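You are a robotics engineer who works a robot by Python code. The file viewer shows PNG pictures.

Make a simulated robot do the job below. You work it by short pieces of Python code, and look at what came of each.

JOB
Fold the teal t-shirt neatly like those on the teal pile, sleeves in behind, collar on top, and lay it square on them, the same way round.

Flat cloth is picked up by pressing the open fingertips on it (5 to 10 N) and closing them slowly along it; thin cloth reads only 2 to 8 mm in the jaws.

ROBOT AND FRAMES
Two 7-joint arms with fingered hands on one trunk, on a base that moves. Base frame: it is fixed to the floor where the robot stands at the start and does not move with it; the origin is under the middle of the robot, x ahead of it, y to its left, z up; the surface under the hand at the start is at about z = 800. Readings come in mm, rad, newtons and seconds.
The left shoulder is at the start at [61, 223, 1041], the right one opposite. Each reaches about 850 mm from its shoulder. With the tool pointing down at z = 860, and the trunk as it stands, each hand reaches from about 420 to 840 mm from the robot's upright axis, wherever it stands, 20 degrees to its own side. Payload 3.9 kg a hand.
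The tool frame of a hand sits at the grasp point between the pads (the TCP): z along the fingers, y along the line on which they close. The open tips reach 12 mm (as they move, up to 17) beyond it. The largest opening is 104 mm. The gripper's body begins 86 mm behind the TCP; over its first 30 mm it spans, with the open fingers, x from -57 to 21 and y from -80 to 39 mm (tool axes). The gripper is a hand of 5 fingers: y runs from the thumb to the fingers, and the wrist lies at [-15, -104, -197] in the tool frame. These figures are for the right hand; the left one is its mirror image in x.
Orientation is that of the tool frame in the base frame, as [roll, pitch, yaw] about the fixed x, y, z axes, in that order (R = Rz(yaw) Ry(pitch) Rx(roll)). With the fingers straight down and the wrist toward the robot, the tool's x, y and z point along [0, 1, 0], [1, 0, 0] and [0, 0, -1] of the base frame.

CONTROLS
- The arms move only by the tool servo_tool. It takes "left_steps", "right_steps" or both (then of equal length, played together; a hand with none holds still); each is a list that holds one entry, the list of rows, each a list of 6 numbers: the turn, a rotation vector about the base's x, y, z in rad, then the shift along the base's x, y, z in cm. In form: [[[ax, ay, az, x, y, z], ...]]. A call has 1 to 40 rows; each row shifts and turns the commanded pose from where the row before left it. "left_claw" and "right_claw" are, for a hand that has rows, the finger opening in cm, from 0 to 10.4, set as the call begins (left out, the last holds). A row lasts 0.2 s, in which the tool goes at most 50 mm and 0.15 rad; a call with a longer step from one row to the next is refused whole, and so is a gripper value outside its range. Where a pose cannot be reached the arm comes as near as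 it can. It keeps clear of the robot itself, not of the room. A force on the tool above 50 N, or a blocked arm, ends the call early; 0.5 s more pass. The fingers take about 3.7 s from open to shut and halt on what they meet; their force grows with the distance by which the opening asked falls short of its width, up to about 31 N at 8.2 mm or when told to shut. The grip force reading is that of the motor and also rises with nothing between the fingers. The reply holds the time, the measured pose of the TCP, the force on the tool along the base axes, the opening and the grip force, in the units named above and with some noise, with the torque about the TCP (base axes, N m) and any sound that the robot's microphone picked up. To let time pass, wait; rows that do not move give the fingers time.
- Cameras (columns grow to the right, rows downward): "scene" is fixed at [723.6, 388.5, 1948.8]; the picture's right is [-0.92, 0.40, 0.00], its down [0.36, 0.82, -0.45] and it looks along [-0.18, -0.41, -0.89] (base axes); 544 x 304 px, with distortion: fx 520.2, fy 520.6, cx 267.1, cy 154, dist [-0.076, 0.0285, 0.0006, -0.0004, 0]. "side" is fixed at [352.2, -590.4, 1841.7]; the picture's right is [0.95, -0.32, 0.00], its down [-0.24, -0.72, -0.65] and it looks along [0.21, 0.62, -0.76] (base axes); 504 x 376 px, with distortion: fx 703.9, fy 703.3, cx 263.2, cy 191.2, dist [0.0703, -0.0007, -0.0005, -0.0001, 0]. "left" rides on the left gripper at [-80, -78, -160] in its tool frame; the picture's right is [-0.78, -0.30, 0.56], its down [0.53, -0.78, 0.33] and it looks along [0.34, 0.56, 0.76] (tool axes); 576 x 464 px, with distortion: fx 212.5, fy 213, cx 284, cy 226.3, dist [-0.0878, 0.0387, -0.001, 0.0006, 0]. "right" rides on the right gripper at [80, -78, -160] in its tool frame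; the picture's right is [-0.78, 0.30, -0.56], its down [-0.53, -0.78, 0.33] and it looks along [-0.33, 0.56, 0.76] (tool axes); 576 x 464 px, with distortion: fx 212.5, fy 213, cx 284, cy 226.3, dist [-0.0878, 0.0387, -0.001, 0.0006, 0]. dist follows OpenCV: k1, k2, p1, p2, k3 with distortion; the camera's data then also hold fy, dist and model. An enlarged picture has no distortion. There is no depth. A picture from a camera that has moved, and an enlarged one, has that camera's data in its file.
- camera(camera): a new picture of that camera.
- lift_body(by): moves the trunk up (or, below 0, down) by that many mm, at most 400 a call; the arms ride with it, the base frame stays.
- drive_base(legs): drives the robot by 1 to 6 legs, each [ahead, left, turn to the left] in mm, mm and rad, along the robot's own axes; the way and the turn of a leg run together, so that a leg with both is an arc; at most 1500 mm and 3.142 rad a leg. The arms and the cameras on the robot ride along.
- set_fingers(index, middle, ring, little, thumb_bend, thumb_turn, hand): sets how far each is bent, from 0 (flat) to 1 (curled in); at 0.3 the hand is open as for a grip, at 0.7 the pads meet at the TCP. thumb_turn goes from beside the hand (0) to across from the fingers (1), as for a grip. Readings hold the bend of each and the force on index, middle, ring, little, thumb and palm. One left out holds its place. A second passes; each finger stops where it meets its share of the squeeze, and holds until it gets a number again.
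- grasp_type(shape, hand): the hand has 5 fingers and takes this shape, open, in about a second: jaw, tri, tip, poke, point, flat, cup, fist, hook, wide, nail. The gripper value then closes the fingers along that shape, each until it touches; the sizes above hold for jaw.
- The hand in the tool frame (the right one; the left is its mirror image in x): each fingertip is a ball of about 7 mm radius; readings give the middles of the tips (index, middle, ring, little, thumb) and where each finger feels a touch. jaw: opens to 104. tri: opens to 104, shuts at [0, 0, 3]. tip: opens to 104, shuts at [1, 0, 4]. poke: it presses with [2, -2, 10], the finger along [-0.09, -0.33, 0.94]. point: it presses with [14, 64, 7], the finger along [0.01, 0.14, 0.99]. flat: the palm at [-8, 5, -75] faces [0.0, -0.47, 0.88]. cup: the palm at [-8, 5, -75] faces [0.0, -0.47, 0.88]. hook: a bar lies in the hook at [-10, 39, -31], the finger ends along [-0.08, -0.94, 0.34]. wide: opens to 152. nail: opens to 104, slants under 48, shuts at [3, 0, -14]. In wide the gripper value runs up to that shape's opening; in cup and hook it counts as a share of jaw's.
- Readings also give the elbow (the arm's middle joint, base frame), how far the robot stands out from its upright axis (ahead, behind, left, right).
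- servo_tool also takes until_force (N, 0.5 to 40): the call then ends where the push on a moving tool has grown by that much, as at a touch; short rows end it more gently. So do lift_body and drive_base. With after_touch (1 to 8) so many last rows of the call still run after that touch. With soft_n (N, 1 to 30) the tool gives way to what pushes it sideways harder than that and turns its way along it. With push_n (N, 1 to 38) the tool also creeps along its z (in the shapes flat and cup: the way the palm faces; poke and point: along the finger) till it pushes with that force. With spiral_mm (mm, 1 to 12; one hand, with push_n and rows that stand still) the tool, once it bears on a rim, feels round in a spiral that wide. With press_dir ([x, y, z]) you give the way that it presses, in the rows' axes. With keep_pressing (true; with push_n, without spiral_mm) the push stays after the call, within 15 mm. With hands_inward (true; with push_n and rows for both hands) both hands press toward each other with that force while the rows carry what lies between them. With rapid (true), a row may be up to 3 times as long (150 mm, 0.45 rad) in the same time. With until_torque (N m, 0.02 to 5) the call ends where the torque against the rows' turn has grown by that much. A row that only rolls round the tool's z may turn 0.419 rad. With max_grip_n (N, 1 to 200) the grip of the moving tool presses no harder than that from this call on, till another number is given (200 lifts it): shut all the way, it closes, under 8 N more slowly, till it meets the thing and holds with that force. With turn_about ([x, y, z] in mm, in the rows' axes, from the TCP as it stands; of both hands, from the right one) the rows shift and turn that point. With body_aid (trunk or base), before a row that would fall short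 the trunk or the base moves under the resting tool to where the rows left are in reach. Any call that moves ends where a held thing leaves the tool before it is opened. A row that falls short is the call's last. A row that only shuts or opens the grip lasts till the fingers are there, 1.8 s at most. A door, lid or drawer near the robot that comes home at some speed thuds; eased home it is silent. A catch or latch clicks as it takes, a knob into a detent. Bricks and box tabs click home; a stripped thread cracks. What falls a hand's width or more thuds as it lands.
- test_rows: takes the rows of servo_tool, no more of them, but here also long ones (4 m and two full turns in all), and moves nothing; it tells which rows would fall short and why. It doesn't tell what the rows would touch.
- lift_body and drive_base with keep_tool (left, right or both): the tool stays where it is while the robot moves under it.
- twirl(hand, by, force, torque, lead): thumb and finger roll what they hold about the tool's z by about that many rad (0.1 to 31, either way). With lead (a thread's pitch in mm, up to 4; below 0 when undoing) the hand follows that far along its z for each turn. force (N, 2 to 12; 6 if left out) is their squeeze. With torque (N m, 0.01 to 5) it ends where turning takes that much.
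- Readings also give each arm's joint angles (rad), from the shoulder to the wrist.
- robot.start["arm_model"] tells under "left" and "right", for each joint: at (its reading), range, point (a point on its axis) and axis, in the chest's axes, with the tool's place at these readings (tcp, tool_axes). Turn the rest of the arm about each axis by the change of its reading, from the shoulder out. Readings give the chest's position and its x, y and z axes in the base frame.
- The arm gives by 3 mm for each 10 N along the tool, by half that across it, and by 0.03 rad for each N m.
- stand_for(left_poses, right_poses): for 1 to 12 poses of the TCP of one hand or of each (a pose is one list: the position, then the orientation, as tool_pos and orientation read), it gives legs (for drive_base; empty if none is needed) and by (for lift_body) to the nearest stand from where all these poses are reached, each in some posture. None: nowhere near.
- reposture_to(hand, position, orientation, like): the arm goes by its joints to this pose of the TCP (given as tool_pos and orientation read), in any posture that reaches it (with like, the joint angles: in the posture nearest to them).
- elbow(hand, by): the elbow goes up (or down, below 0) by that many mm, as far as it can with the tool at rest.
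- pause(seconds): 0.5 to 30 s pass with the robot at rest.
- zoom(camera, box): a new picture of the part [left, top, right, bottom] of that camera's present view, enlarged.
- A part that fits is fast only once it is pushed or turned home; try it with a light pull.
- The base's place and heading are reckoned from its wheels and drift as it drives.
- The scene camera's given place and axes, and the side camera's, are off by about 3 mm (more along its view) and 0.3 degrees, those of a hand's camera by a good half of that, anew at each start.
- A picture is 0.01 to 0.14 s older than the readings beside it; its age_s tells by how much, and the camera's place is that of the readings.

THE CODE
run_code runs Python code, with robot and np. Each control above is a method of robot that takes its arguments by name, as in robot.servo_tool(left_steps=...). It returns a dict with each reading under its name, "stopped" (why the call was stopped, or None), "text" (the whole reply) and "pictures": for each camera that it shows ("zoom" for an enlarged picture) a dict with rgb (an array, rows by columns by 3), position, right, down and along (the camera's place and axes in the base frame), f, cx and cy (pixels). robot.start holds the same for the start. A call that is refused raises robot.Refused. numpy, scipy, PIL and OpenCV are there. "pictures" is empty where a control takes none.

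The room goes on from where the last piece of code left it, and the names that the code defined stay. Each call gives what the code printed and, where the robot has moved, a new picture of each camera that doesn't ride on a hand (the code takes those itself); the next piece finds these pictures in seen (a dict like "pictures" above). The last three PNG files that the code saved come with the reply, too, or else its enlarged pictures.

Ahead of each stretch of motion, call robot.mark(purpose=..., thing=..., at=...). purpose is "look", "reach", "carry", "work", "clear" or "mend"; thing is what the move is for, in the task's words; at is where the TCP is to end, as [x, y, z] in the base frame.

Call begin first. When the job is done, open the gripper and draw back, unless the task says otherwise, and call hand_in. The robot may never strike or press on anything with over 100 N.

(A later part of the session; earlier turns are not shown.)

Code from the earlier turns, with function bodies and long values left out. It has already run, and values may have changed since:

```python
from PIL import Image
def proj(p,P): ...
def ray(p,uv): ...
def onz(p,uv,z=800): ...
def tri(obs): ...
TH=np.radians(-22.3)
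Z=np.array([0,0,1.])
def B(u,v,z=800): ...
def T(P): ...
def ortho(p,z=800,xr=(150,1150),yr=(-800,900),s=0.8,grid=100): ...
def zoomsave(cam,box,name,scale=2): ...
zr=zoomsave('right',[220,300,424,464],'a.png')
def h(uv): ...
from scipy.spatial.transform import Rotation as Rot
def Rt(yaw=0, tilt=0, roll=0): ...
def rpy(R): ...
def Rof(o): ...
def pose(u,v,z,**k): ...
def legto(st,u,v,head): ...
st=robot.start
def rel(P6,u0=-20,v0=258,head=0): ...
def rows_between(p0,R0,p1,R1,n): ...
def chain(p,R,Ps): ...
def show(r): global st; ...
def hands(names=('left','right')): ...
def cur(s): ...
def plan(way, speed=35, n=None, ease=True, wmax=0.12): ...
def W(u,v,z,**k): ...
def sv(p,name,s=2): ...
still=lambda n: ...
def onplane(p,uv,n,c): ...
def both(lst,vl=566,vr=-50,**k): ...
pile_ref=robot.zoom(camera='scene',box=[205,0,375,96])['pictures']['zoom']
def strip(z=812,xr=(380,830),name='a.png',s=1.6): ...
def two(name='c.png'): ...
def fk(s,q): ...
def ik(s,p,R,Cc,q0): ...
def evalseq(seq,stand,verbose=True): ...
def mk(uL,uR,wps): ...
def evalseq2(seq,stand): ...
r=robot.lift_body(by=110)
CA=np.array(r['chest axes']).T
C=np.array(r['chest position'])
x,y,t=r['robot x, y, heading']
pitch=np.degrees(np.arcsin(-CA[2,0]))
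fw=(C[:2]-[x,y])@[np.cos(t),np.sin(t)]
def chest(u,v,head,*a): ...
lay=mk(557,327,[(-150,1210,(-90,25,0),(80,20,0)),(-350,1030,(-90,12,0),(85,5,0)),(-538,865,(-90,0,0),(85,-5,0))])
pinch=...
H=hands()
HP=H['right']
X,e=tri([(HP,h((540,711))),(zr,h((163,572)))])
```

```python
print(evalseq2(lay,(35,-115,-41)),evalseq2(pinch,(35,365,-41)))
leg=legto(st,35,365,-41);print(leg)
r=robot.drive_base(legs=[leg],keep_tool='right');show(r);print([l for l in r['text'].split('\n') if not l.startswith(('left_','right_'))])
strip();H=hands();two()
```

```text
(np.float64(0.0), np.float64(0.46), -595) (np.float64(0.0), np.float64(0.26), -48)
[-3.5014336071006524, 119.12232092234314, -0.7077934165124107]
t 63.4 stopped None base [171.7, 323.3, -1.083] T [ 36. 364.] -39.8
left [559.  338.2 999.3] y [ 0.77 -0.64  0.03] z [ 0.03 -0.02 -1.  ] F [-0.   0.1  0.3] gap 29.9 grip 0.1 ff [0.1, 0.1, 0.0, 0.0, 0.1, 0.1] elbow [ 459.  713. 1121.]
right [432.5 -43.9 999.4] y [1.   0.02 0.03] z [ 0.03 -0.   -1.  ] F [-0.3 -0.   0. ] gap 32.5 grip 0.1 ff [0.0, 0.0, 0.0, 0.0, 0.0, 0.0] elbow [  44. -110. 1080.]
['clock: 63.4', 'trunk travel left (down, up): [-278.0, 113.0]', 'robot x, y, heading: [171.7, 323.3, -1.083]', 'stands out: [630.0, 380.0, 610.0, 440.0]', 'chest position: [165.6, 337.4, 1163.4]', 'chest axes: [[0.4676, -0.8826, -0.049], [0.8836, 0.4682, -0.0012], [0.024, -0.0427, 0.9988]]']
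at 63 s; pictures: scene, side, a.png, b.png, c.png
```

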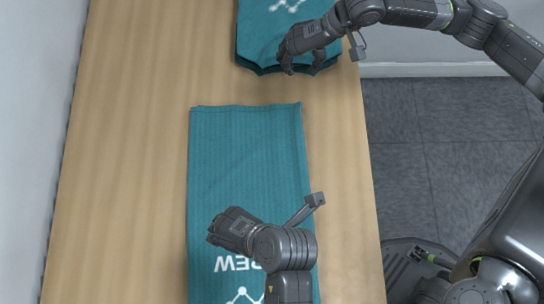

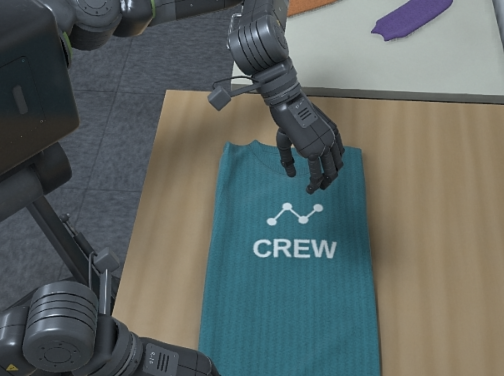

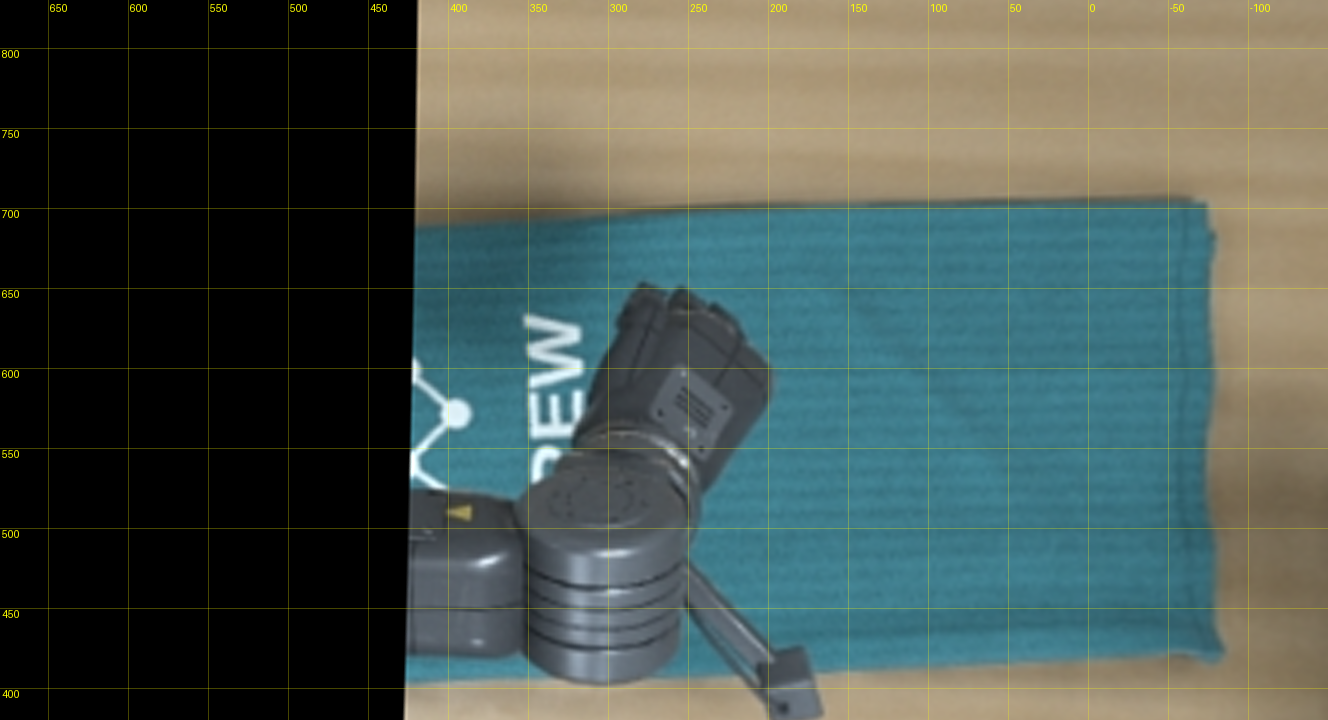

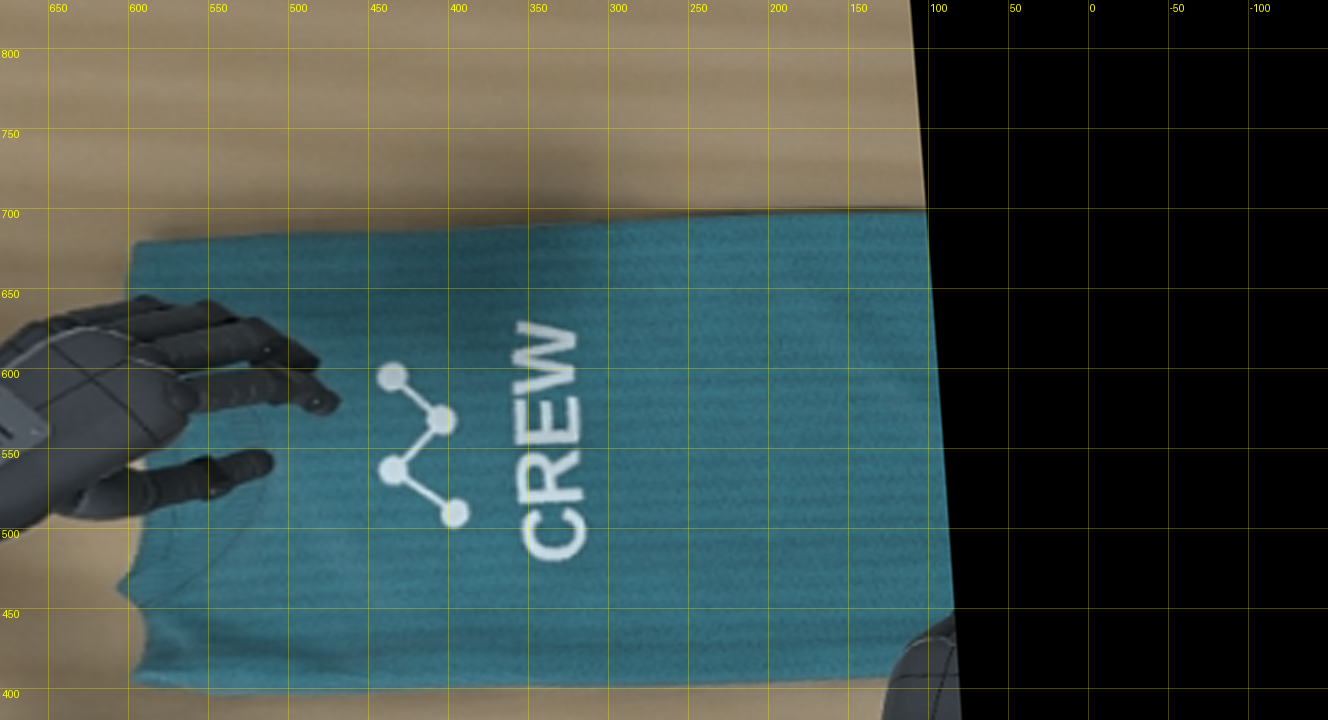

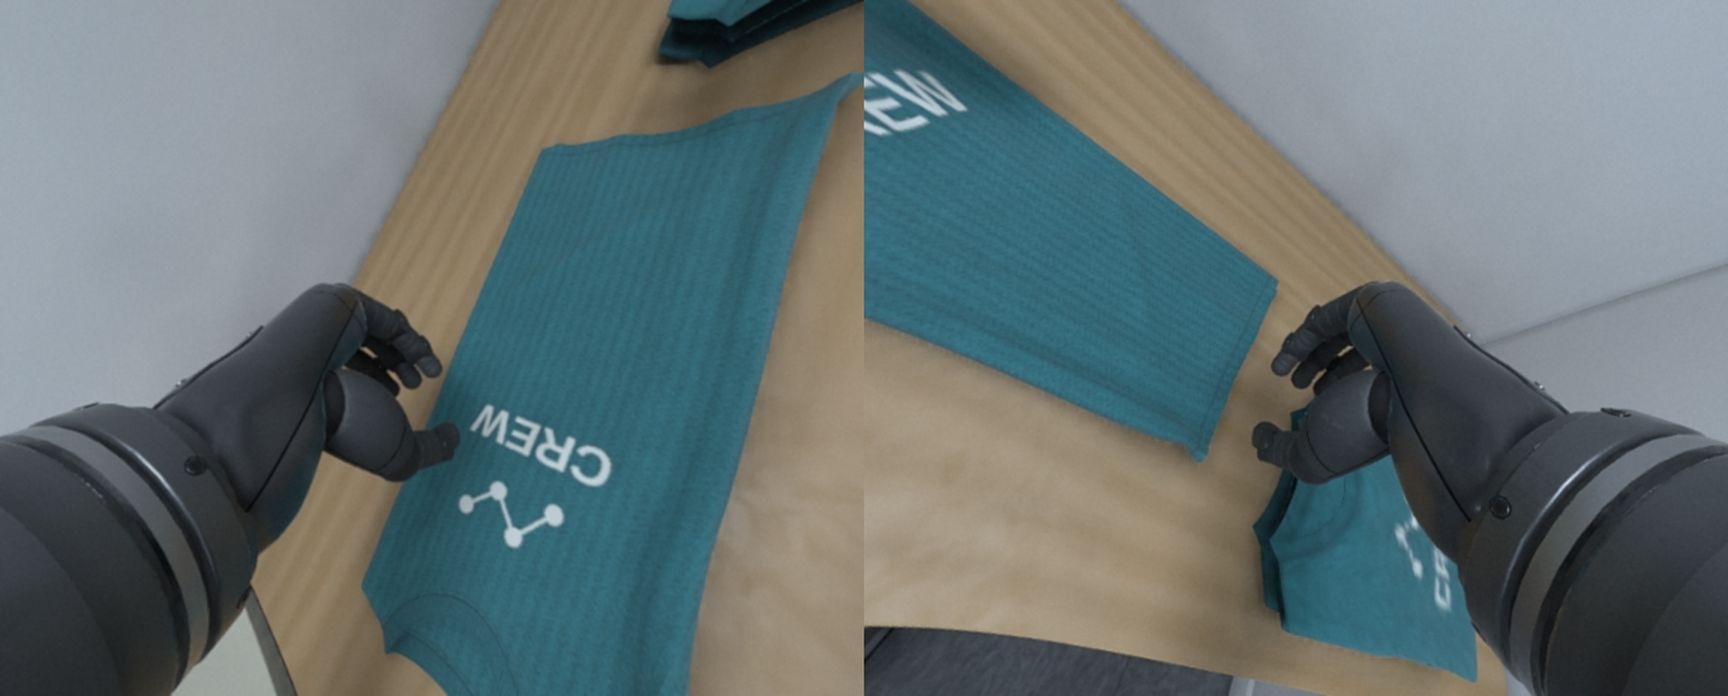

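```python
ortho(H['left'],z=810,xr=(350,750),yr=(-250,680),s=1.5,grid=50).save('a.png')
ortho(H['right'],z=810,xr=(250,750),yr=(-600,400),s=1.4,grid=50).save('b.png')
ortho(HP,z=810,xr=(250,750),yr=(-600,400),s=1.4,grid=50).save('c.png')
```

```text
at 63 s; pictures: a.png, b.png, c.png
```

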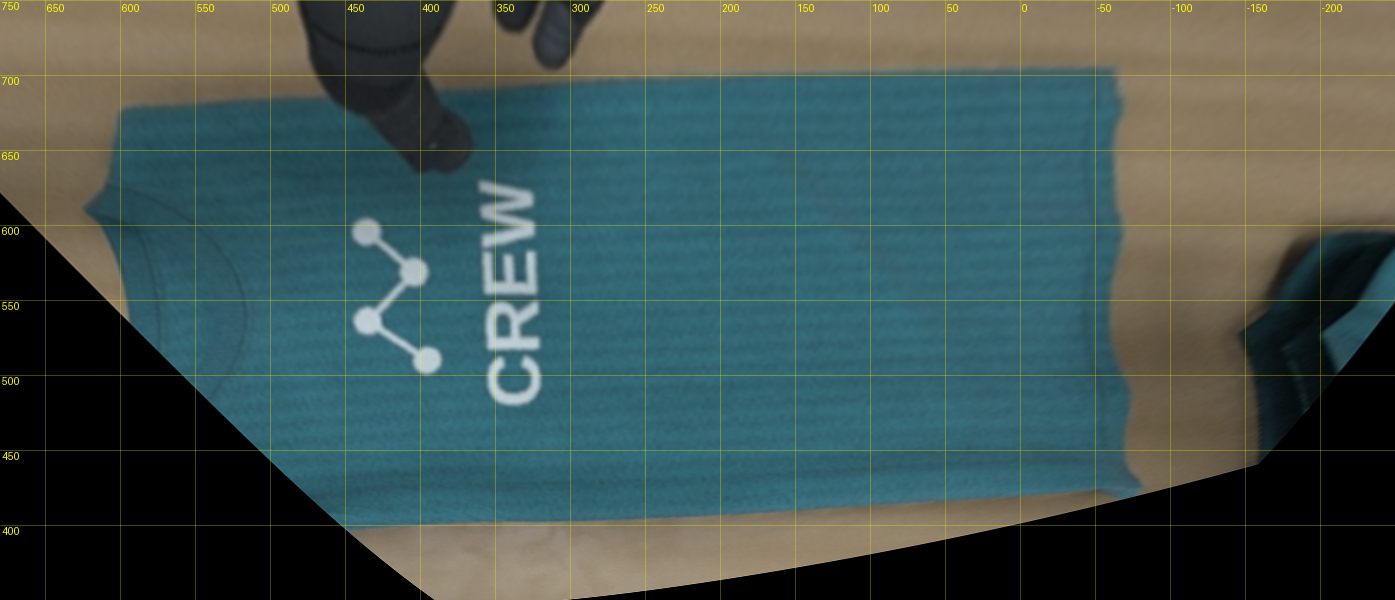

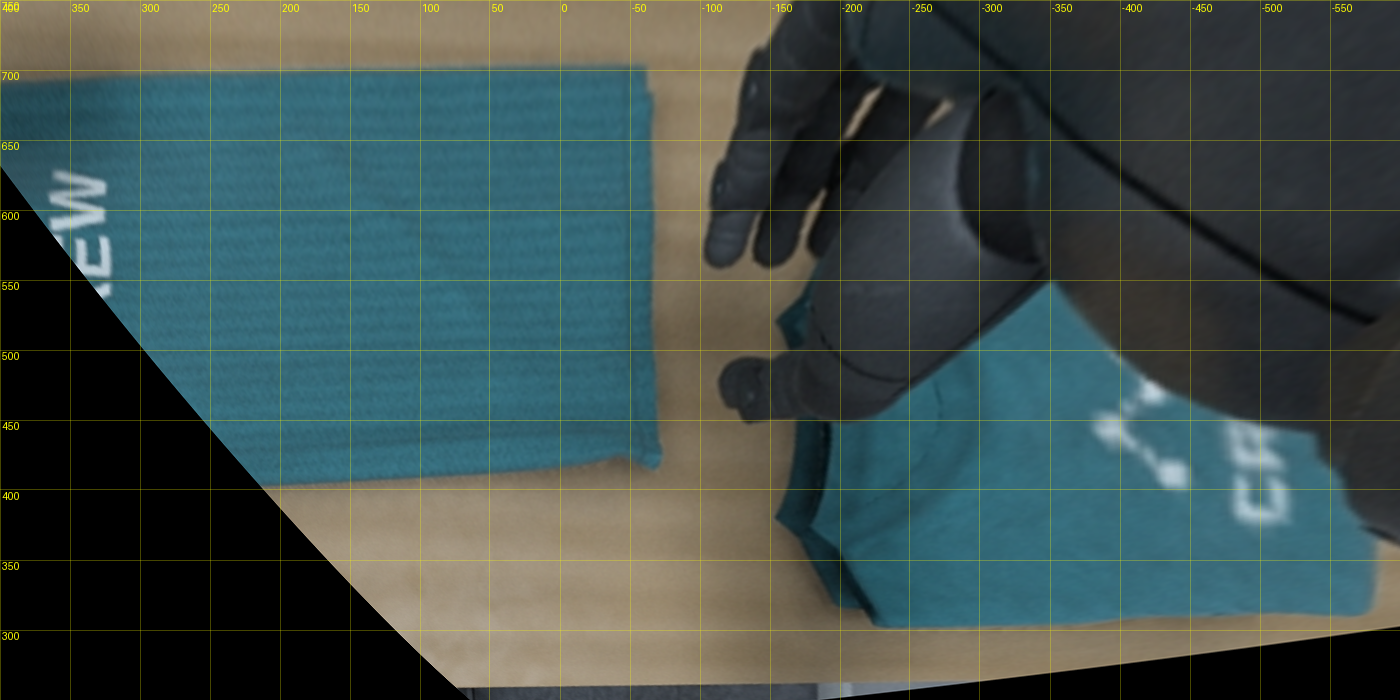

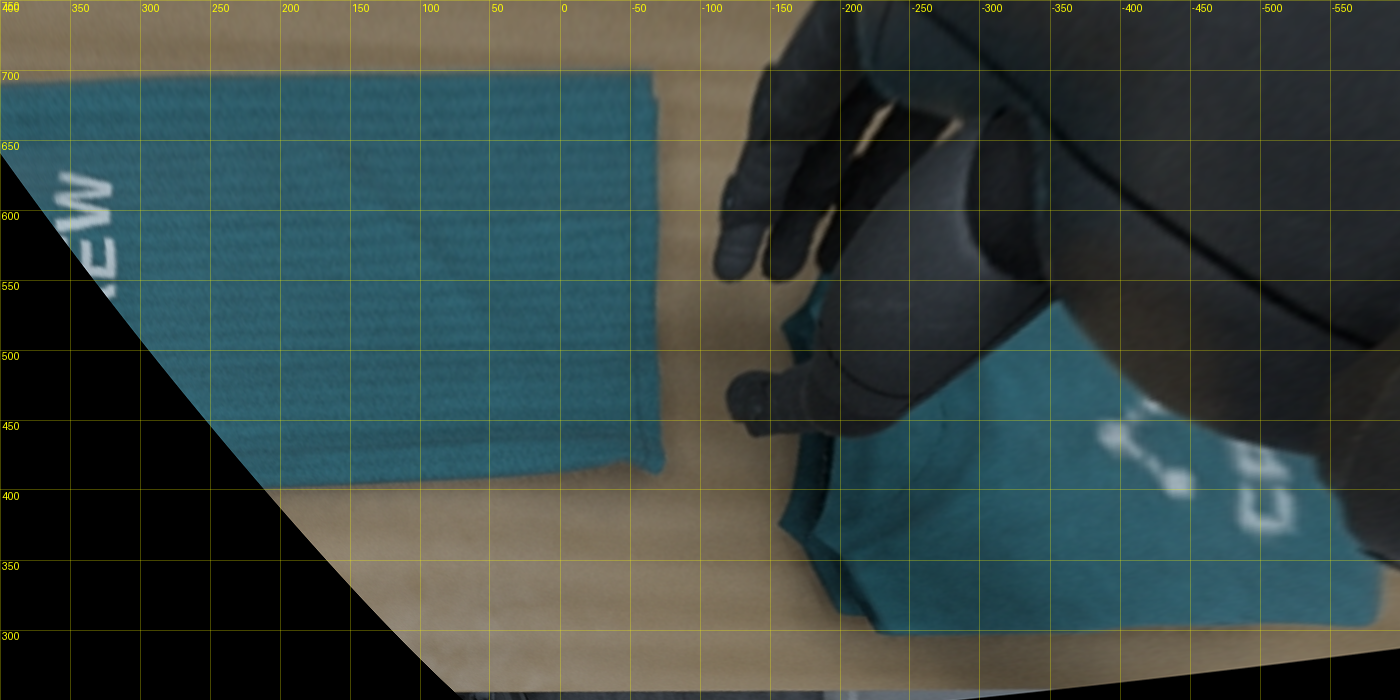

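```python
robot.mark(purpose='reach',thing='teal t-shirt, both edges at mid length',at=[float(a) for a in B(669,251,818)])
k=plan({'left':[W(650,275,915,yaw=-78,tilt=1.2),W(669,251,846,yaw=-88,tilt=1.2)],
        'right':[W(436,205,915,yaw=78,tilt=1.2),W(436,251,846,yaw=92,tilt=1.2)]},speed=30)
t=robot.test_rows(**k)['text'];print(len(k['left_steps'][0]),t[:300])
if t.startswith('every row'):
    r=robot.servo_tool(**k,left_claw=5.5,right_claw=5.5);show(r);print([l for l in r['text'].split('\n') if 'reach' in l],r['left_joint angles'],r['right_joint angles'])
    H=hands();sv(H['left'],'a.png');sv(H['right'],'b.png')
```

```text
16 every row is in reach
left fingertips at the last pose, as now bent (base frame): [[699.0, -40.0, 843.0], [715.0, -47.0, 843.0], [731.0, -53.0, 847.0], [743.0, -59.0, 860.0], [720.0, 0.0, 843.0]]
right fingertips at the last pose, as now bent (base frame): [[499.0, 90.0, 843.0], [515.0, 84.0, 844.0]
t 67.9 stopped None base [171.7, 323.2, -1.083] T [ 36. 364.] -39.8
left [667.  250.5 847. ] y [ 0.03 -1.    0.02] z [-0.   -0.02 -1.  ] F [-0.1  0.3 -0.1] gap 53.4 grip 0.0 ff [0.1, 0.0, 0.1, 0.0, 0.0, 0.1] elbow [ 488.  597. 1033.]
right [434.9 251.1 846.4] y [-0.03  1.    0.02] z [ 0.    0.02 -1.  ] F [-0.3 -0.  -0.1] gap 54.1 grip 0.0 ff [0.1, 0.0, 0.0, 0.0, 0.0, 0.1] elbow [ 173.   21. 1041.]
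[] [0.922, 0.89, -0.815, 1.337, 1.513, -1.082, -0.66] [1.22, -0.084, -1.363, 1.133, 1.723, -1.332, -1.199]
at 68 s; pictures: scene, side, a.png, b.png
```

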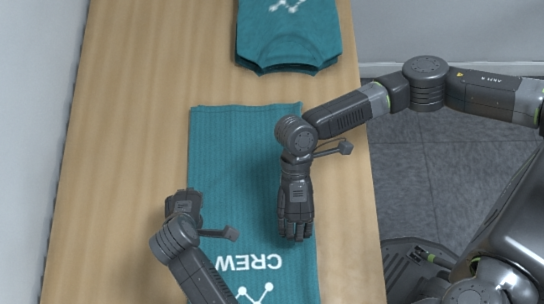

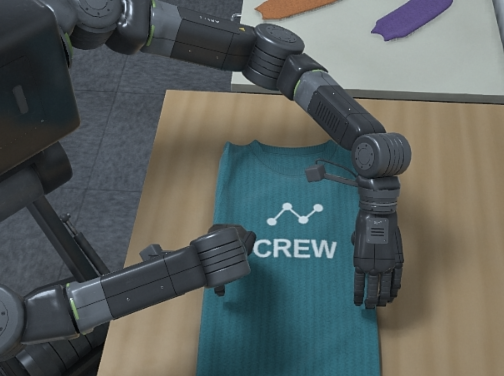

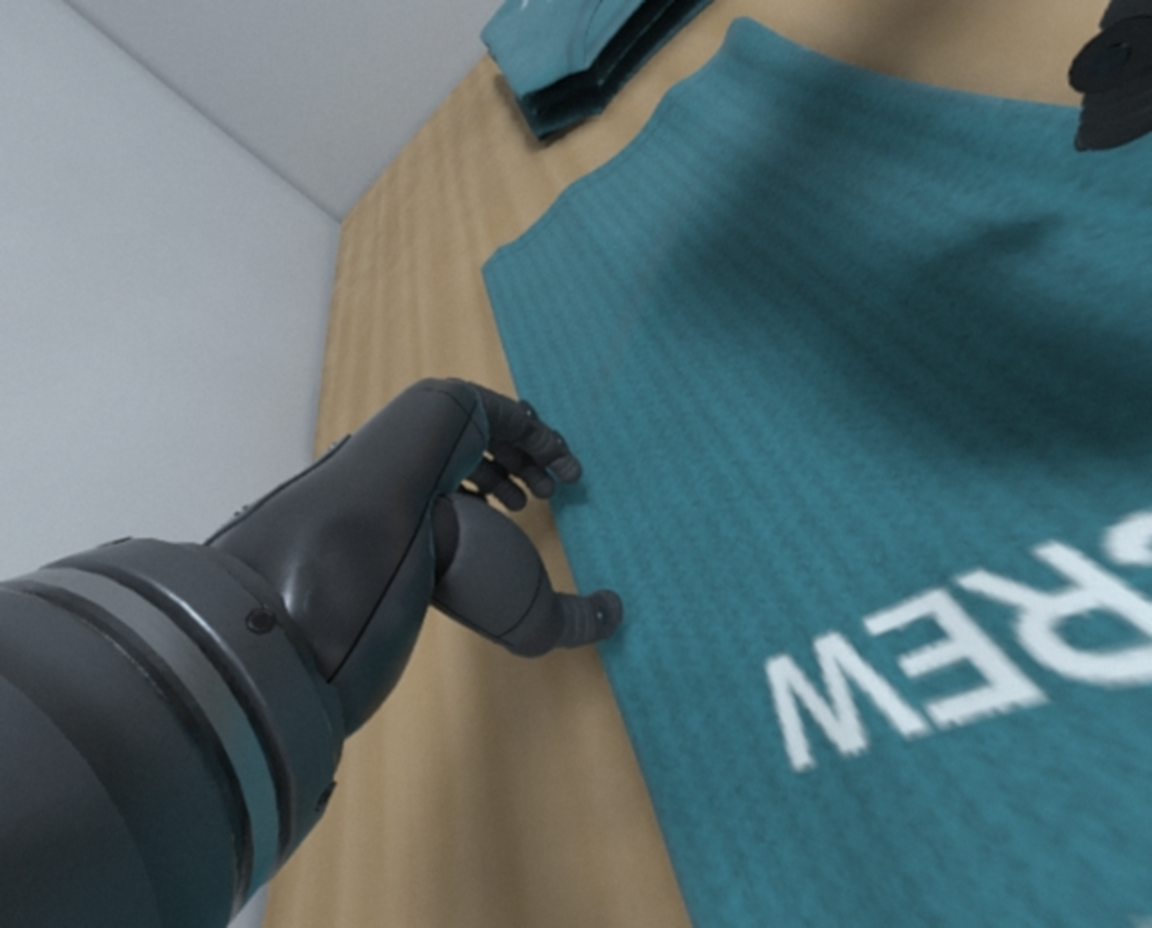

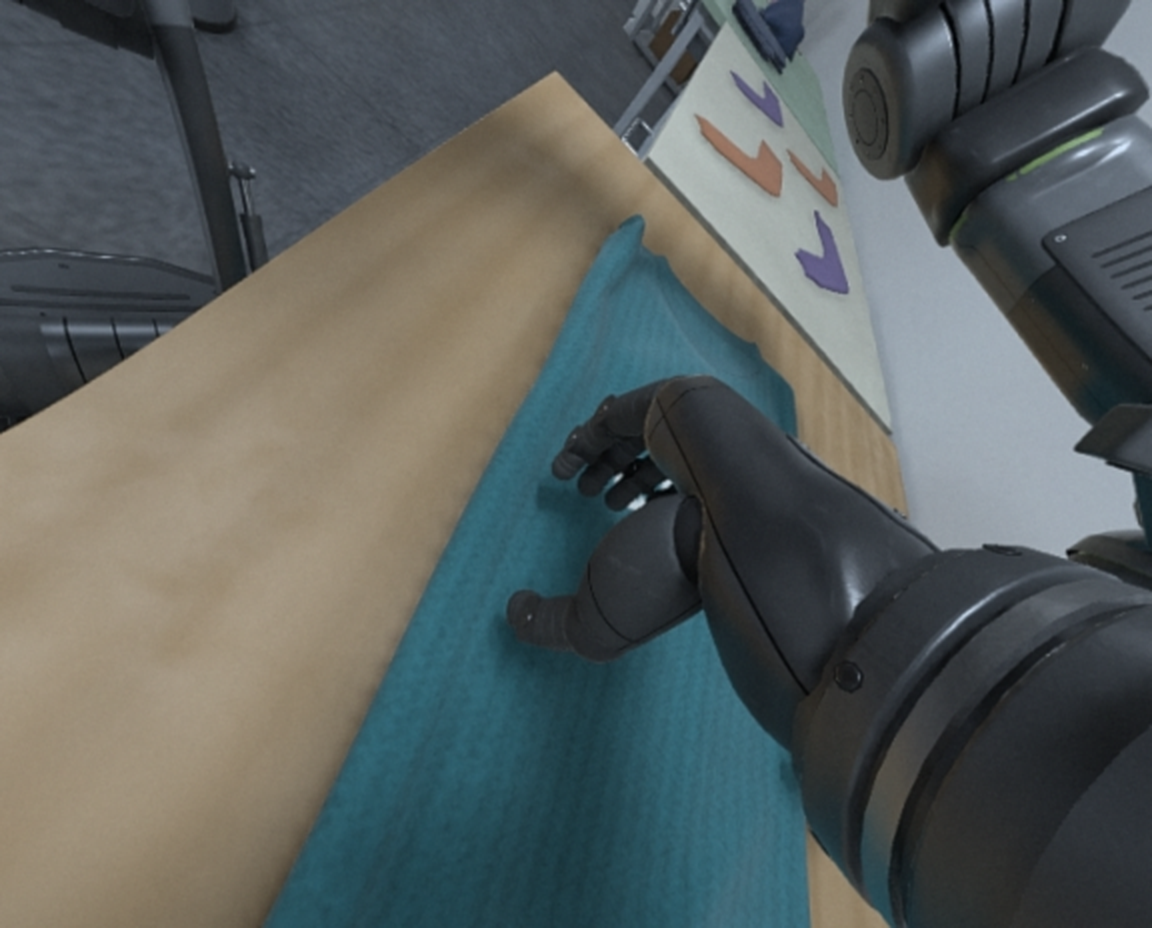

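```python
pile_ref=robot.zoom(camera='scene',box=[205,0,375,96])['pictures']['zoom']
k=plan({'left':[W(668,251,827,yaw=-88,tilt=1.2)],'right':[W(435,251,827,yaw=92,tilt=1.2)]},n=2,ease=False)
for s in k: k[s][0]+= [[0.]*6]*8
r=robot.servo_tool(**k,push_n=8);show(r)
if min(r['left_ft_force'][2],r['right_ft_force'][2])>5:
    r=robot.servo_tool(left_steps=still(11),right_steps=still(11),left_claw=0,right_claw=0,push_n=8);show(r)
    print(r['left_fingertips'],r['right_fingertips'])
H=hands();sv(H['left'],'a.png');sv(H['right'],'b.png');sv(robot.camera(camera='side')['pictures']['side'],'c.png')
```

```text
t 70.5 stopped None base [171.7, 323.2, -1.083] T [ 36. 364.] -39.8
left [668.5 250.4 815.7] y [ 0.04 -1.    0.02] z [ 0.01 -0.02 -1.  ] F [0.5 0.5 7.7] gap 56.1 grip 0.1 ff [0.0, 0.0, 0.0, 0.0, 0.0, 0.0] elbow [ 484.  591. 1021.]
right [434.3 251.3 814.1] y [-0.03  1.    0.02] z [-0.    0.02 -1.  ] F [-1.7 -1.8  7.8] gap 55.1 grip 0.1 ff [0.0, 0.1, 0.0, 0.1, 0.0, 0.0] elbow [ 171.   31. 1025.]
t 75.5 stopped None base [171.7, 323.2, -1.083] T [ 36. 364.] -39.8
left [668.9 250.8 816.3] y [ 0.04 -1.    0.02] z [ 0.   -0.02 -1.  ] F [-0.8  1.3  7.6] gap 0.0 grip 31.2 ff [0.1, 0.1, 0.0, 0.0, 0.0, 0.0] elbow [ 484.  592. 1021.]
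right [435.  251.9 814.5] y [-0.03  1.    0.03] z [ 0.    0.03 -1.  ] F [ 0.6 -0.5  8.1] gap 0.0 grip 31.3 ff [0.0, 0.0, 0.0, 0.0, 0.1, 0.1] elbow [ 171.   31. 1025.]
[[-6.1, 1.6, 4.3], [9.8, 2.2, 4.7], [28.2, -0.5, -0.1], [42.9, 2.1, -12.2], [0.3, -15.1, 2.8]] [[6.0, 1.8, 3.7], [-11.9, 1.2, 4.1], [-28.1, 0.9, -0.6], [-42.4, 1.1, -12.5], [-0.8, -16.0, 2.4]]
at 76 s; pictures: scene, side, a.png, b.png, c.png
```

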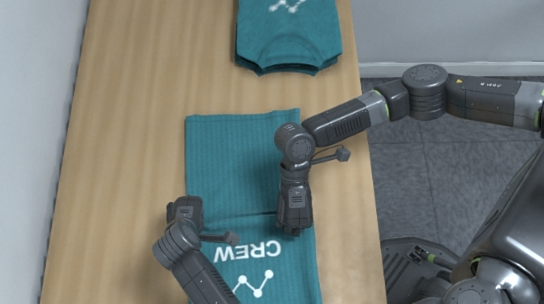

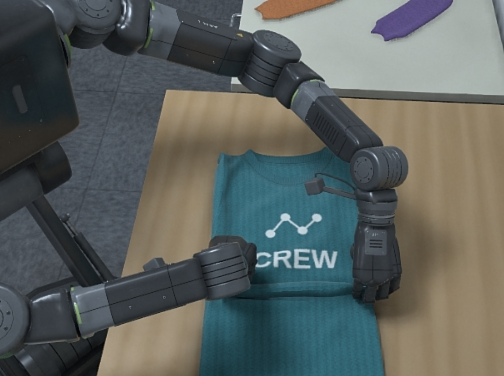

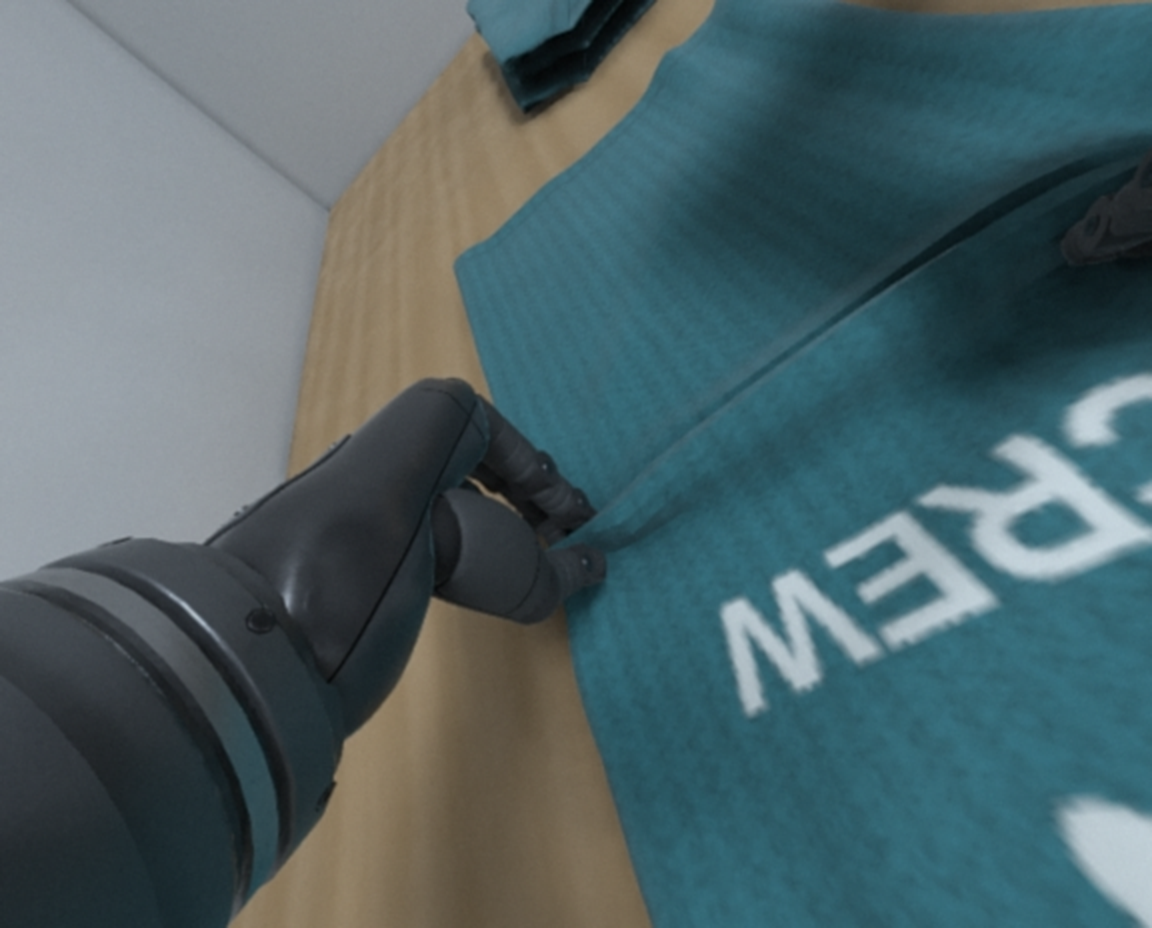

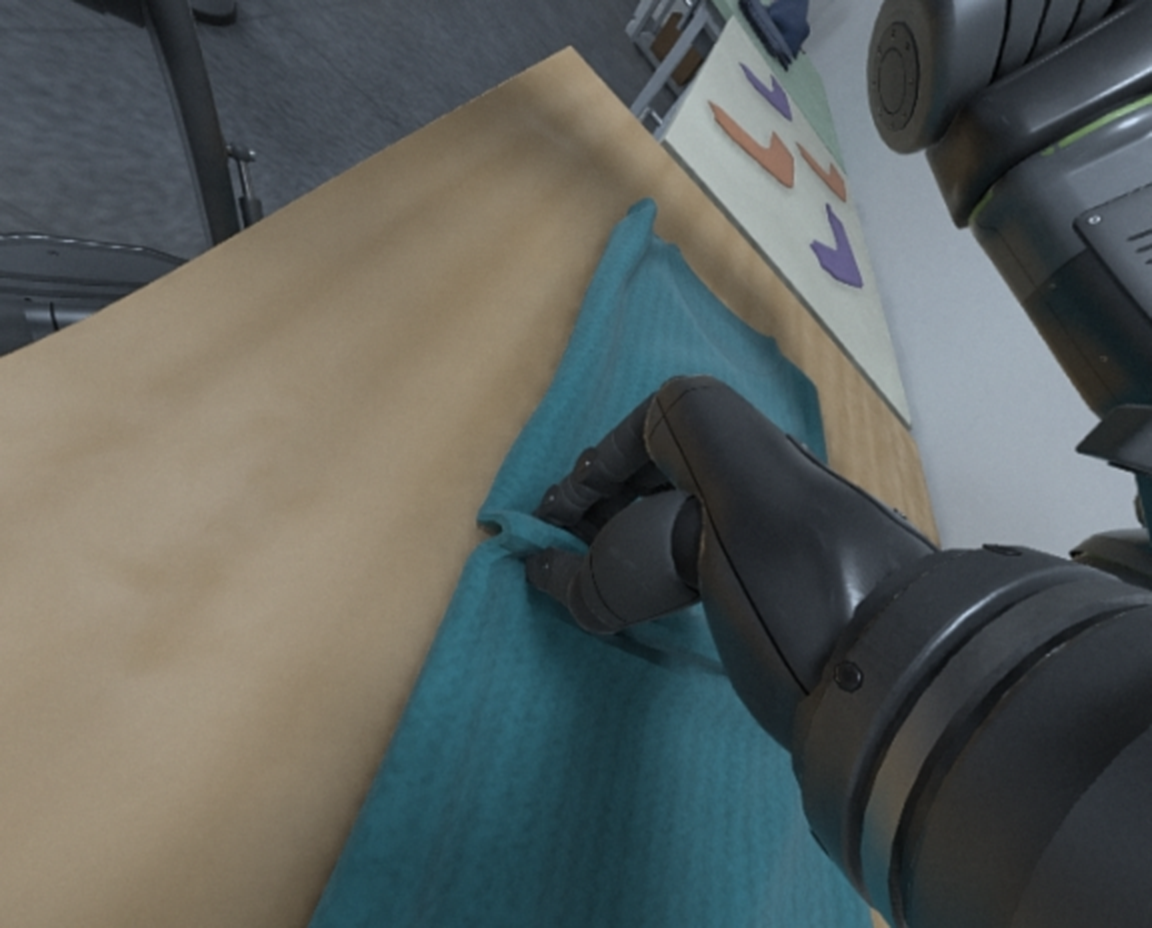

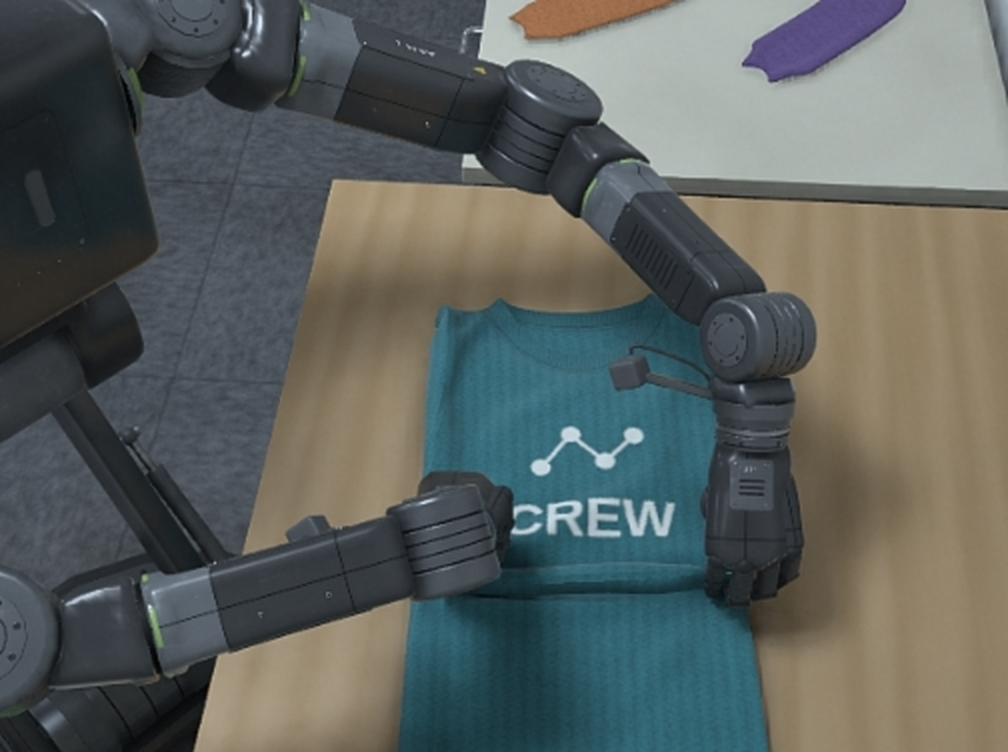

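```python
strip(z=810);import os;os.rename('a.png','pre_a.png');os.rename('b.png','pre_b.png')
robot.mark(purpose='work',thing='teal t-shirt: lift by the middle so that it folds in half',at=[float(a) for a in B(560,300,1210)])
k=plan({'left':[W(669,251,845,yaw=-88,tilt=2),W(655,258,960,yaw=-89,tilt=6)],'right':[W(435,252,844,yaw=92,tilt=2),W(420,266,960,yaw=89,tilt=6)]},speed=18)
t=robot.test_rows(**k)['text'];print(t[:100])
r=robot.servo_tool(**k);show(r);print([l for l in r['text'].split('\n') if 'reach' in l])
H=hands();two('a.png');sv(robot.camera(camera='side')['pictures']['side'],'b.png')
a=Image.open('pre_a.png');b=Image.open('pre_b.png');im=Image.new('RGB',(a.width,a.height*2));im.paste(a,(0,0));im.paste(b,(0,a.height));im.save('c.png')
```

```text
every row is in reach
left fingertips at the last pose, as now bent (base frame): [[697.0, -10.0, 95
t 78.3 stopped None base [171.7, 323.2, -1.083] T [ 36. 364.] -39.8
left [654.7 257.7 955.2] y [ 0.02 -0.99  0.1 ] z [ 0.   -0.1  -0.99] F [-0.5  0.1 -0.6] gap 0.0 grip 31.3 ff [0.0, 0.1, 0.1, 0.1, 0.0, 0.0] elbow [ 494.  620. 1066.]
right [419.9 265.3 955.8] y [0.01 0.99 0.1 ] z [-0.   0.1 -1. ] F [ 0.  -0.1 -0.7] gap 0.0 grip 31.0 ff [0.0, 0.1, 0.0, 0.1, 0.0, 0.0] elbow [ 172.  -15. 1118.]
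[]
at 79 s; pictures: scene, side, a.png, b.png, c.png
```

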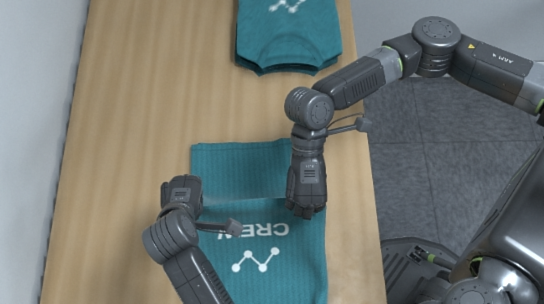

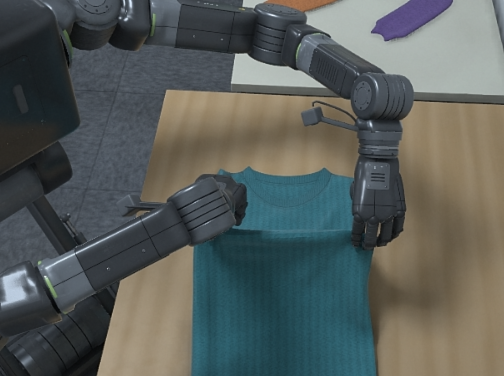

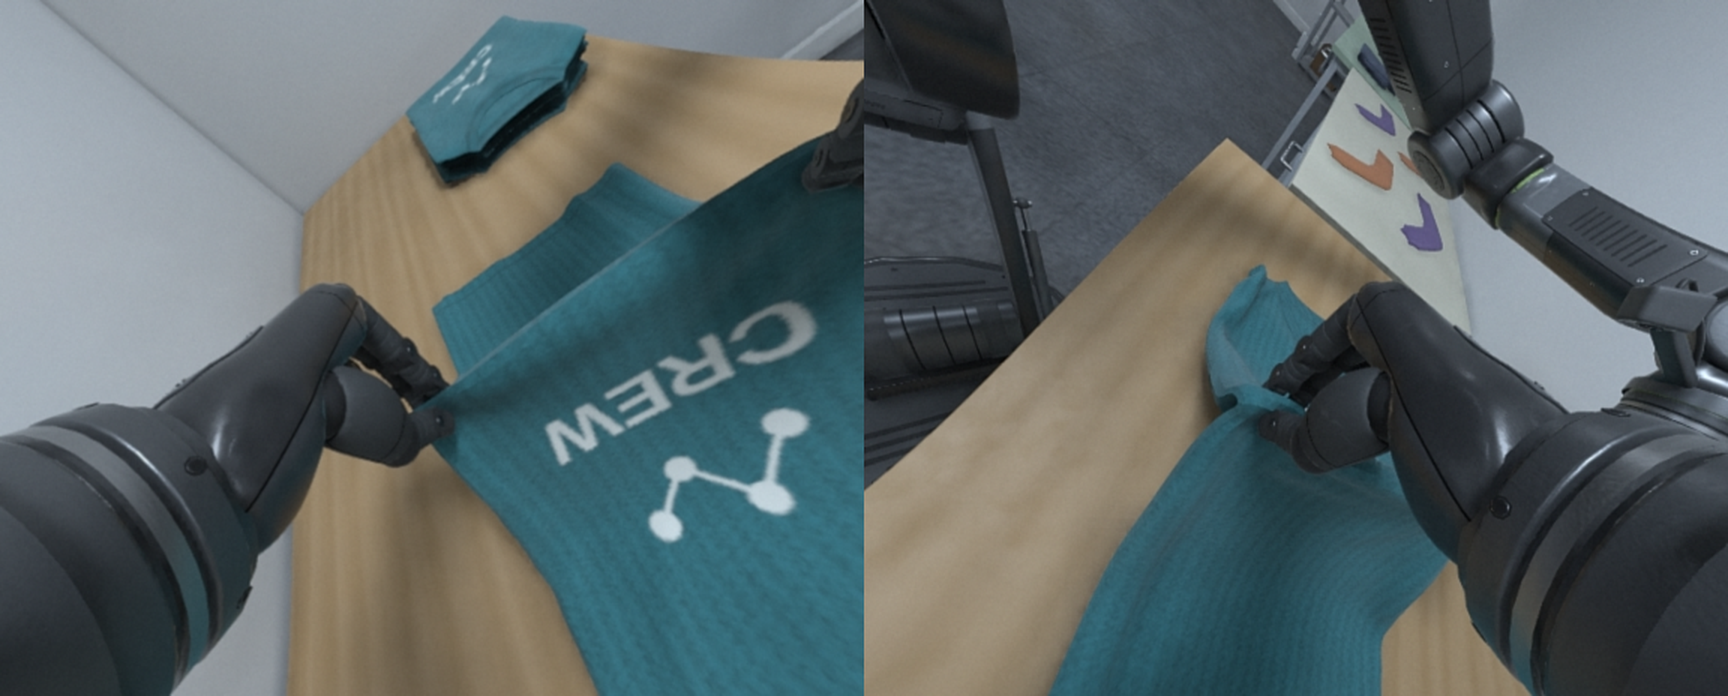

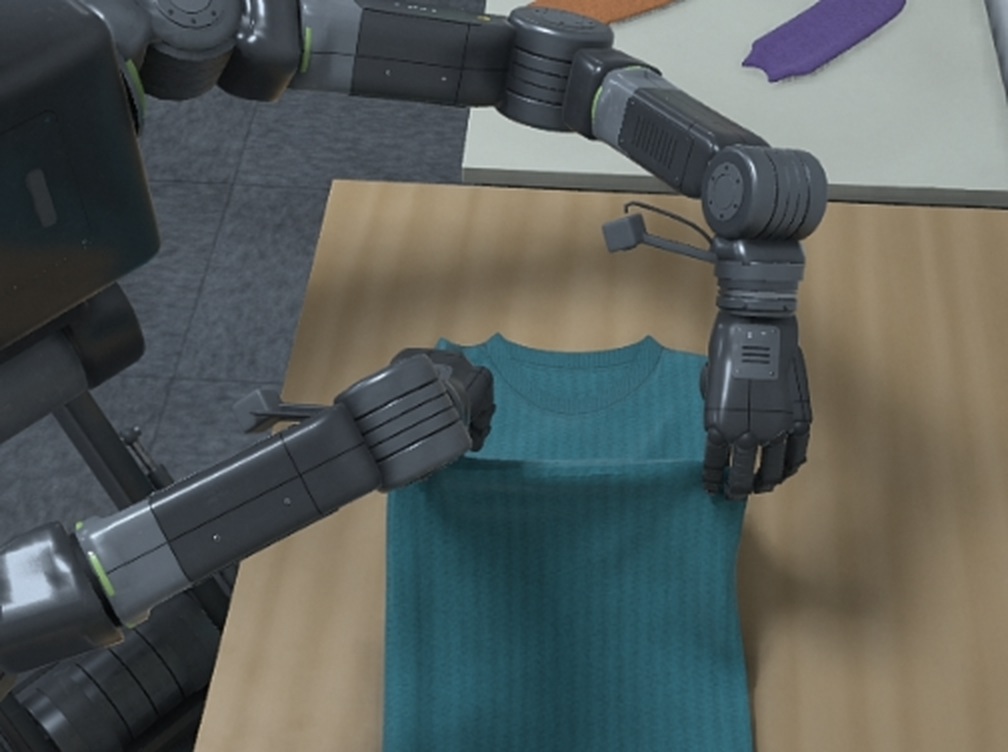

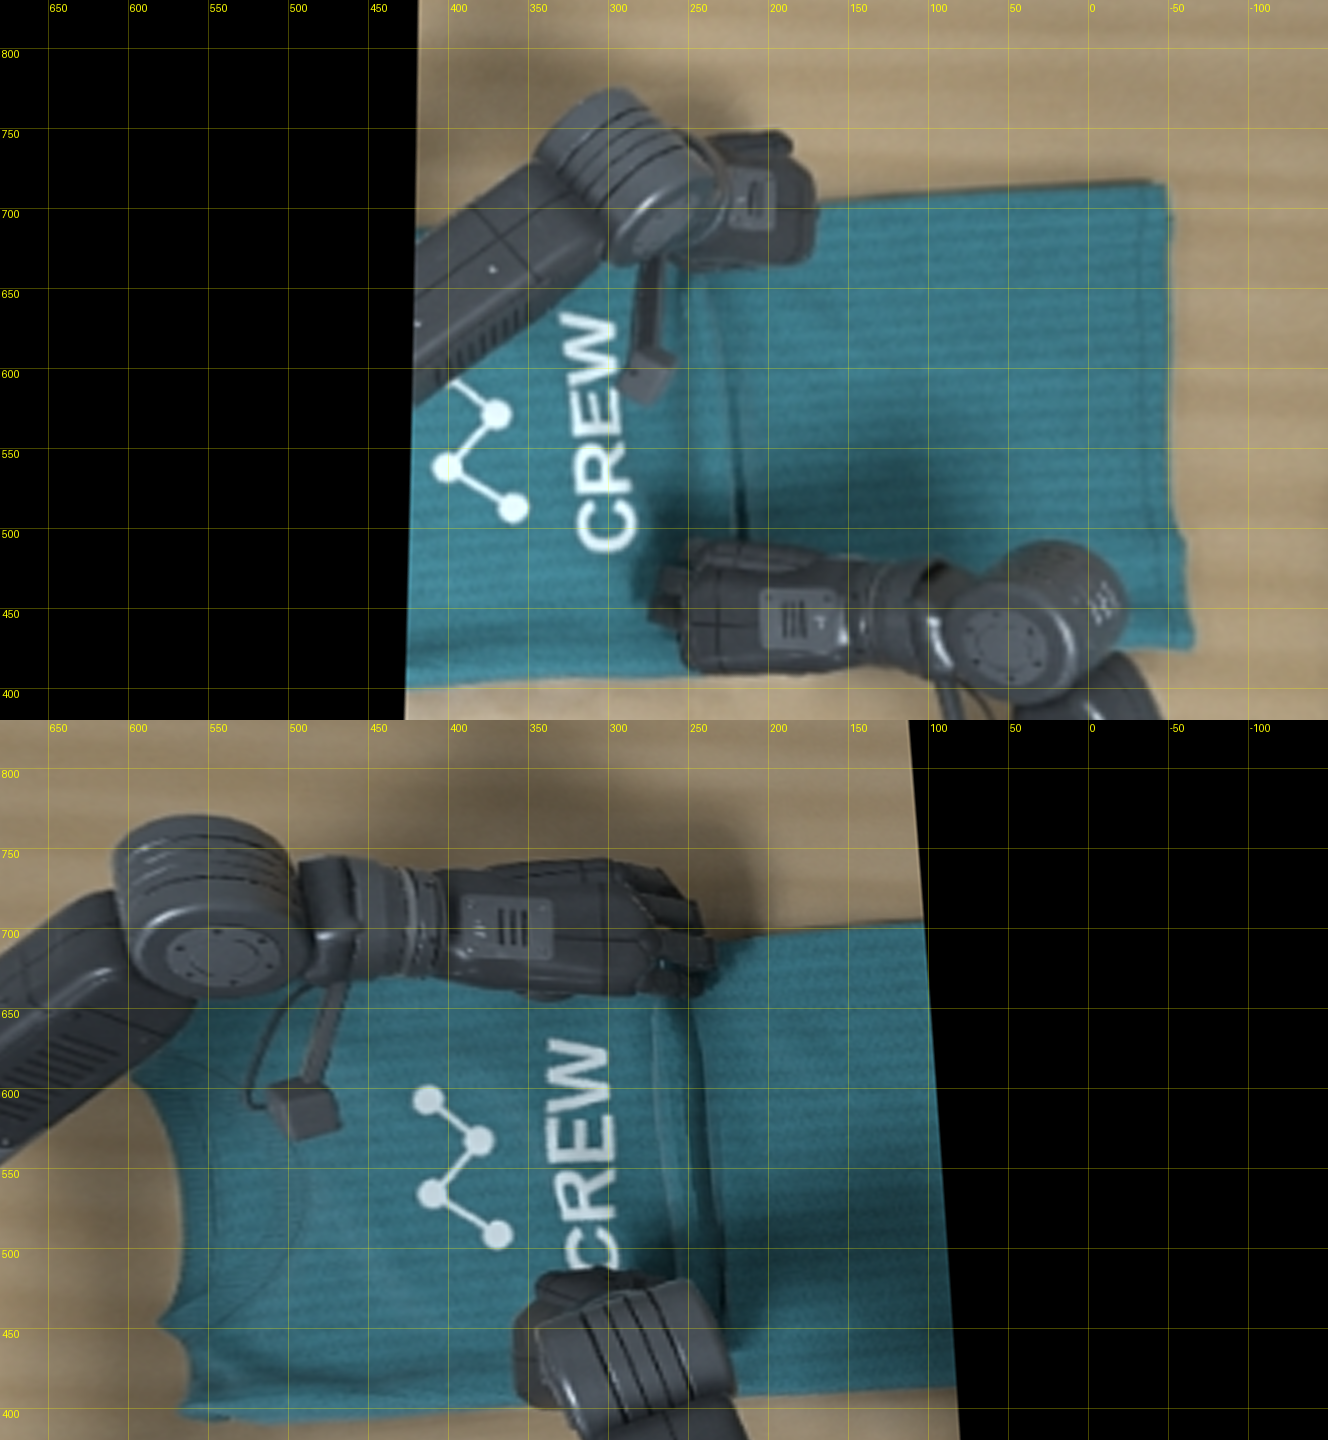

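```python
k=plan({'left':[W(645,280,1100,yaw=-90,tilt=12),W(615,305,1195,yaw=-90,tilt=18),W(561,322,1215,yaw=-90,tilt=20)],
        'right':[W(410,293,1100,yaw=87,tilt=10),W(380,319,1195,yaw=85,tilt=14),W(326,336,1215,yaw=84,tilt=15)]},speed=20)
t=robot.test_rows(**k)['text'];print(len(k['left_steps'][0]),t[:200])
if t.startswith('every row'):
    r=robot.servo_tool(**k);show(r);print([l for l in r['text'].split('\n') if 'reach' in l],r['left_joint angles'],r['right_joint angles'])
    H=hands();sv(H['left'],'a.png');sv(H['right'],'b.png');sv(robot.camera(camera='side')['pictures']['side'],'c.png')
```

```text
18 every row is in reach
left fingertips at the last pose, as now bent (base frame): [[634.0, 85.0, 1212.0], [649.0, 78.0, 1211.0], [667.0, 75.0, 1215.0], [681.0, 71.0, 1227.0], [646.0, 98.0, 1207.0]]
ri
t 82.6 stopped None base [171.7, 323.2, -1.083] T [ 36. 364.] -39.8
left [ 560.9  322.5 1215.1] y [ 0.   -0.94  0.34] z [ 0.   -0.34 -0.94] F [-0.3  0.2 -0.6] gap 0.0 grip 31.2 ff [0.1, 0.0, 0.1, 0.0, 0.0, 0.0] elbow [ 489.  669. 1142.]
right [ 325.4  336.3 1214.6] y [0.1  0.96 0.26] z [ 0.03  0.26 -0.97] F [ 0.3 -0.2 -1. ] gap 0.0 grip 30.8 ff [0.0, 0.1, 0.1, 0.0, 0.0, 0.0] elbow [ 152.  -30. 1245.]
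[] [1.326, 1.192, -0.464, 1.77, 1.909, -1.45, -0.222] [1.847, 0.072, -1.119, 1.616, 2.262, -1.201, -0.482]
at 84 s; pictures: scene, side, a.png, b.png, c.png
```

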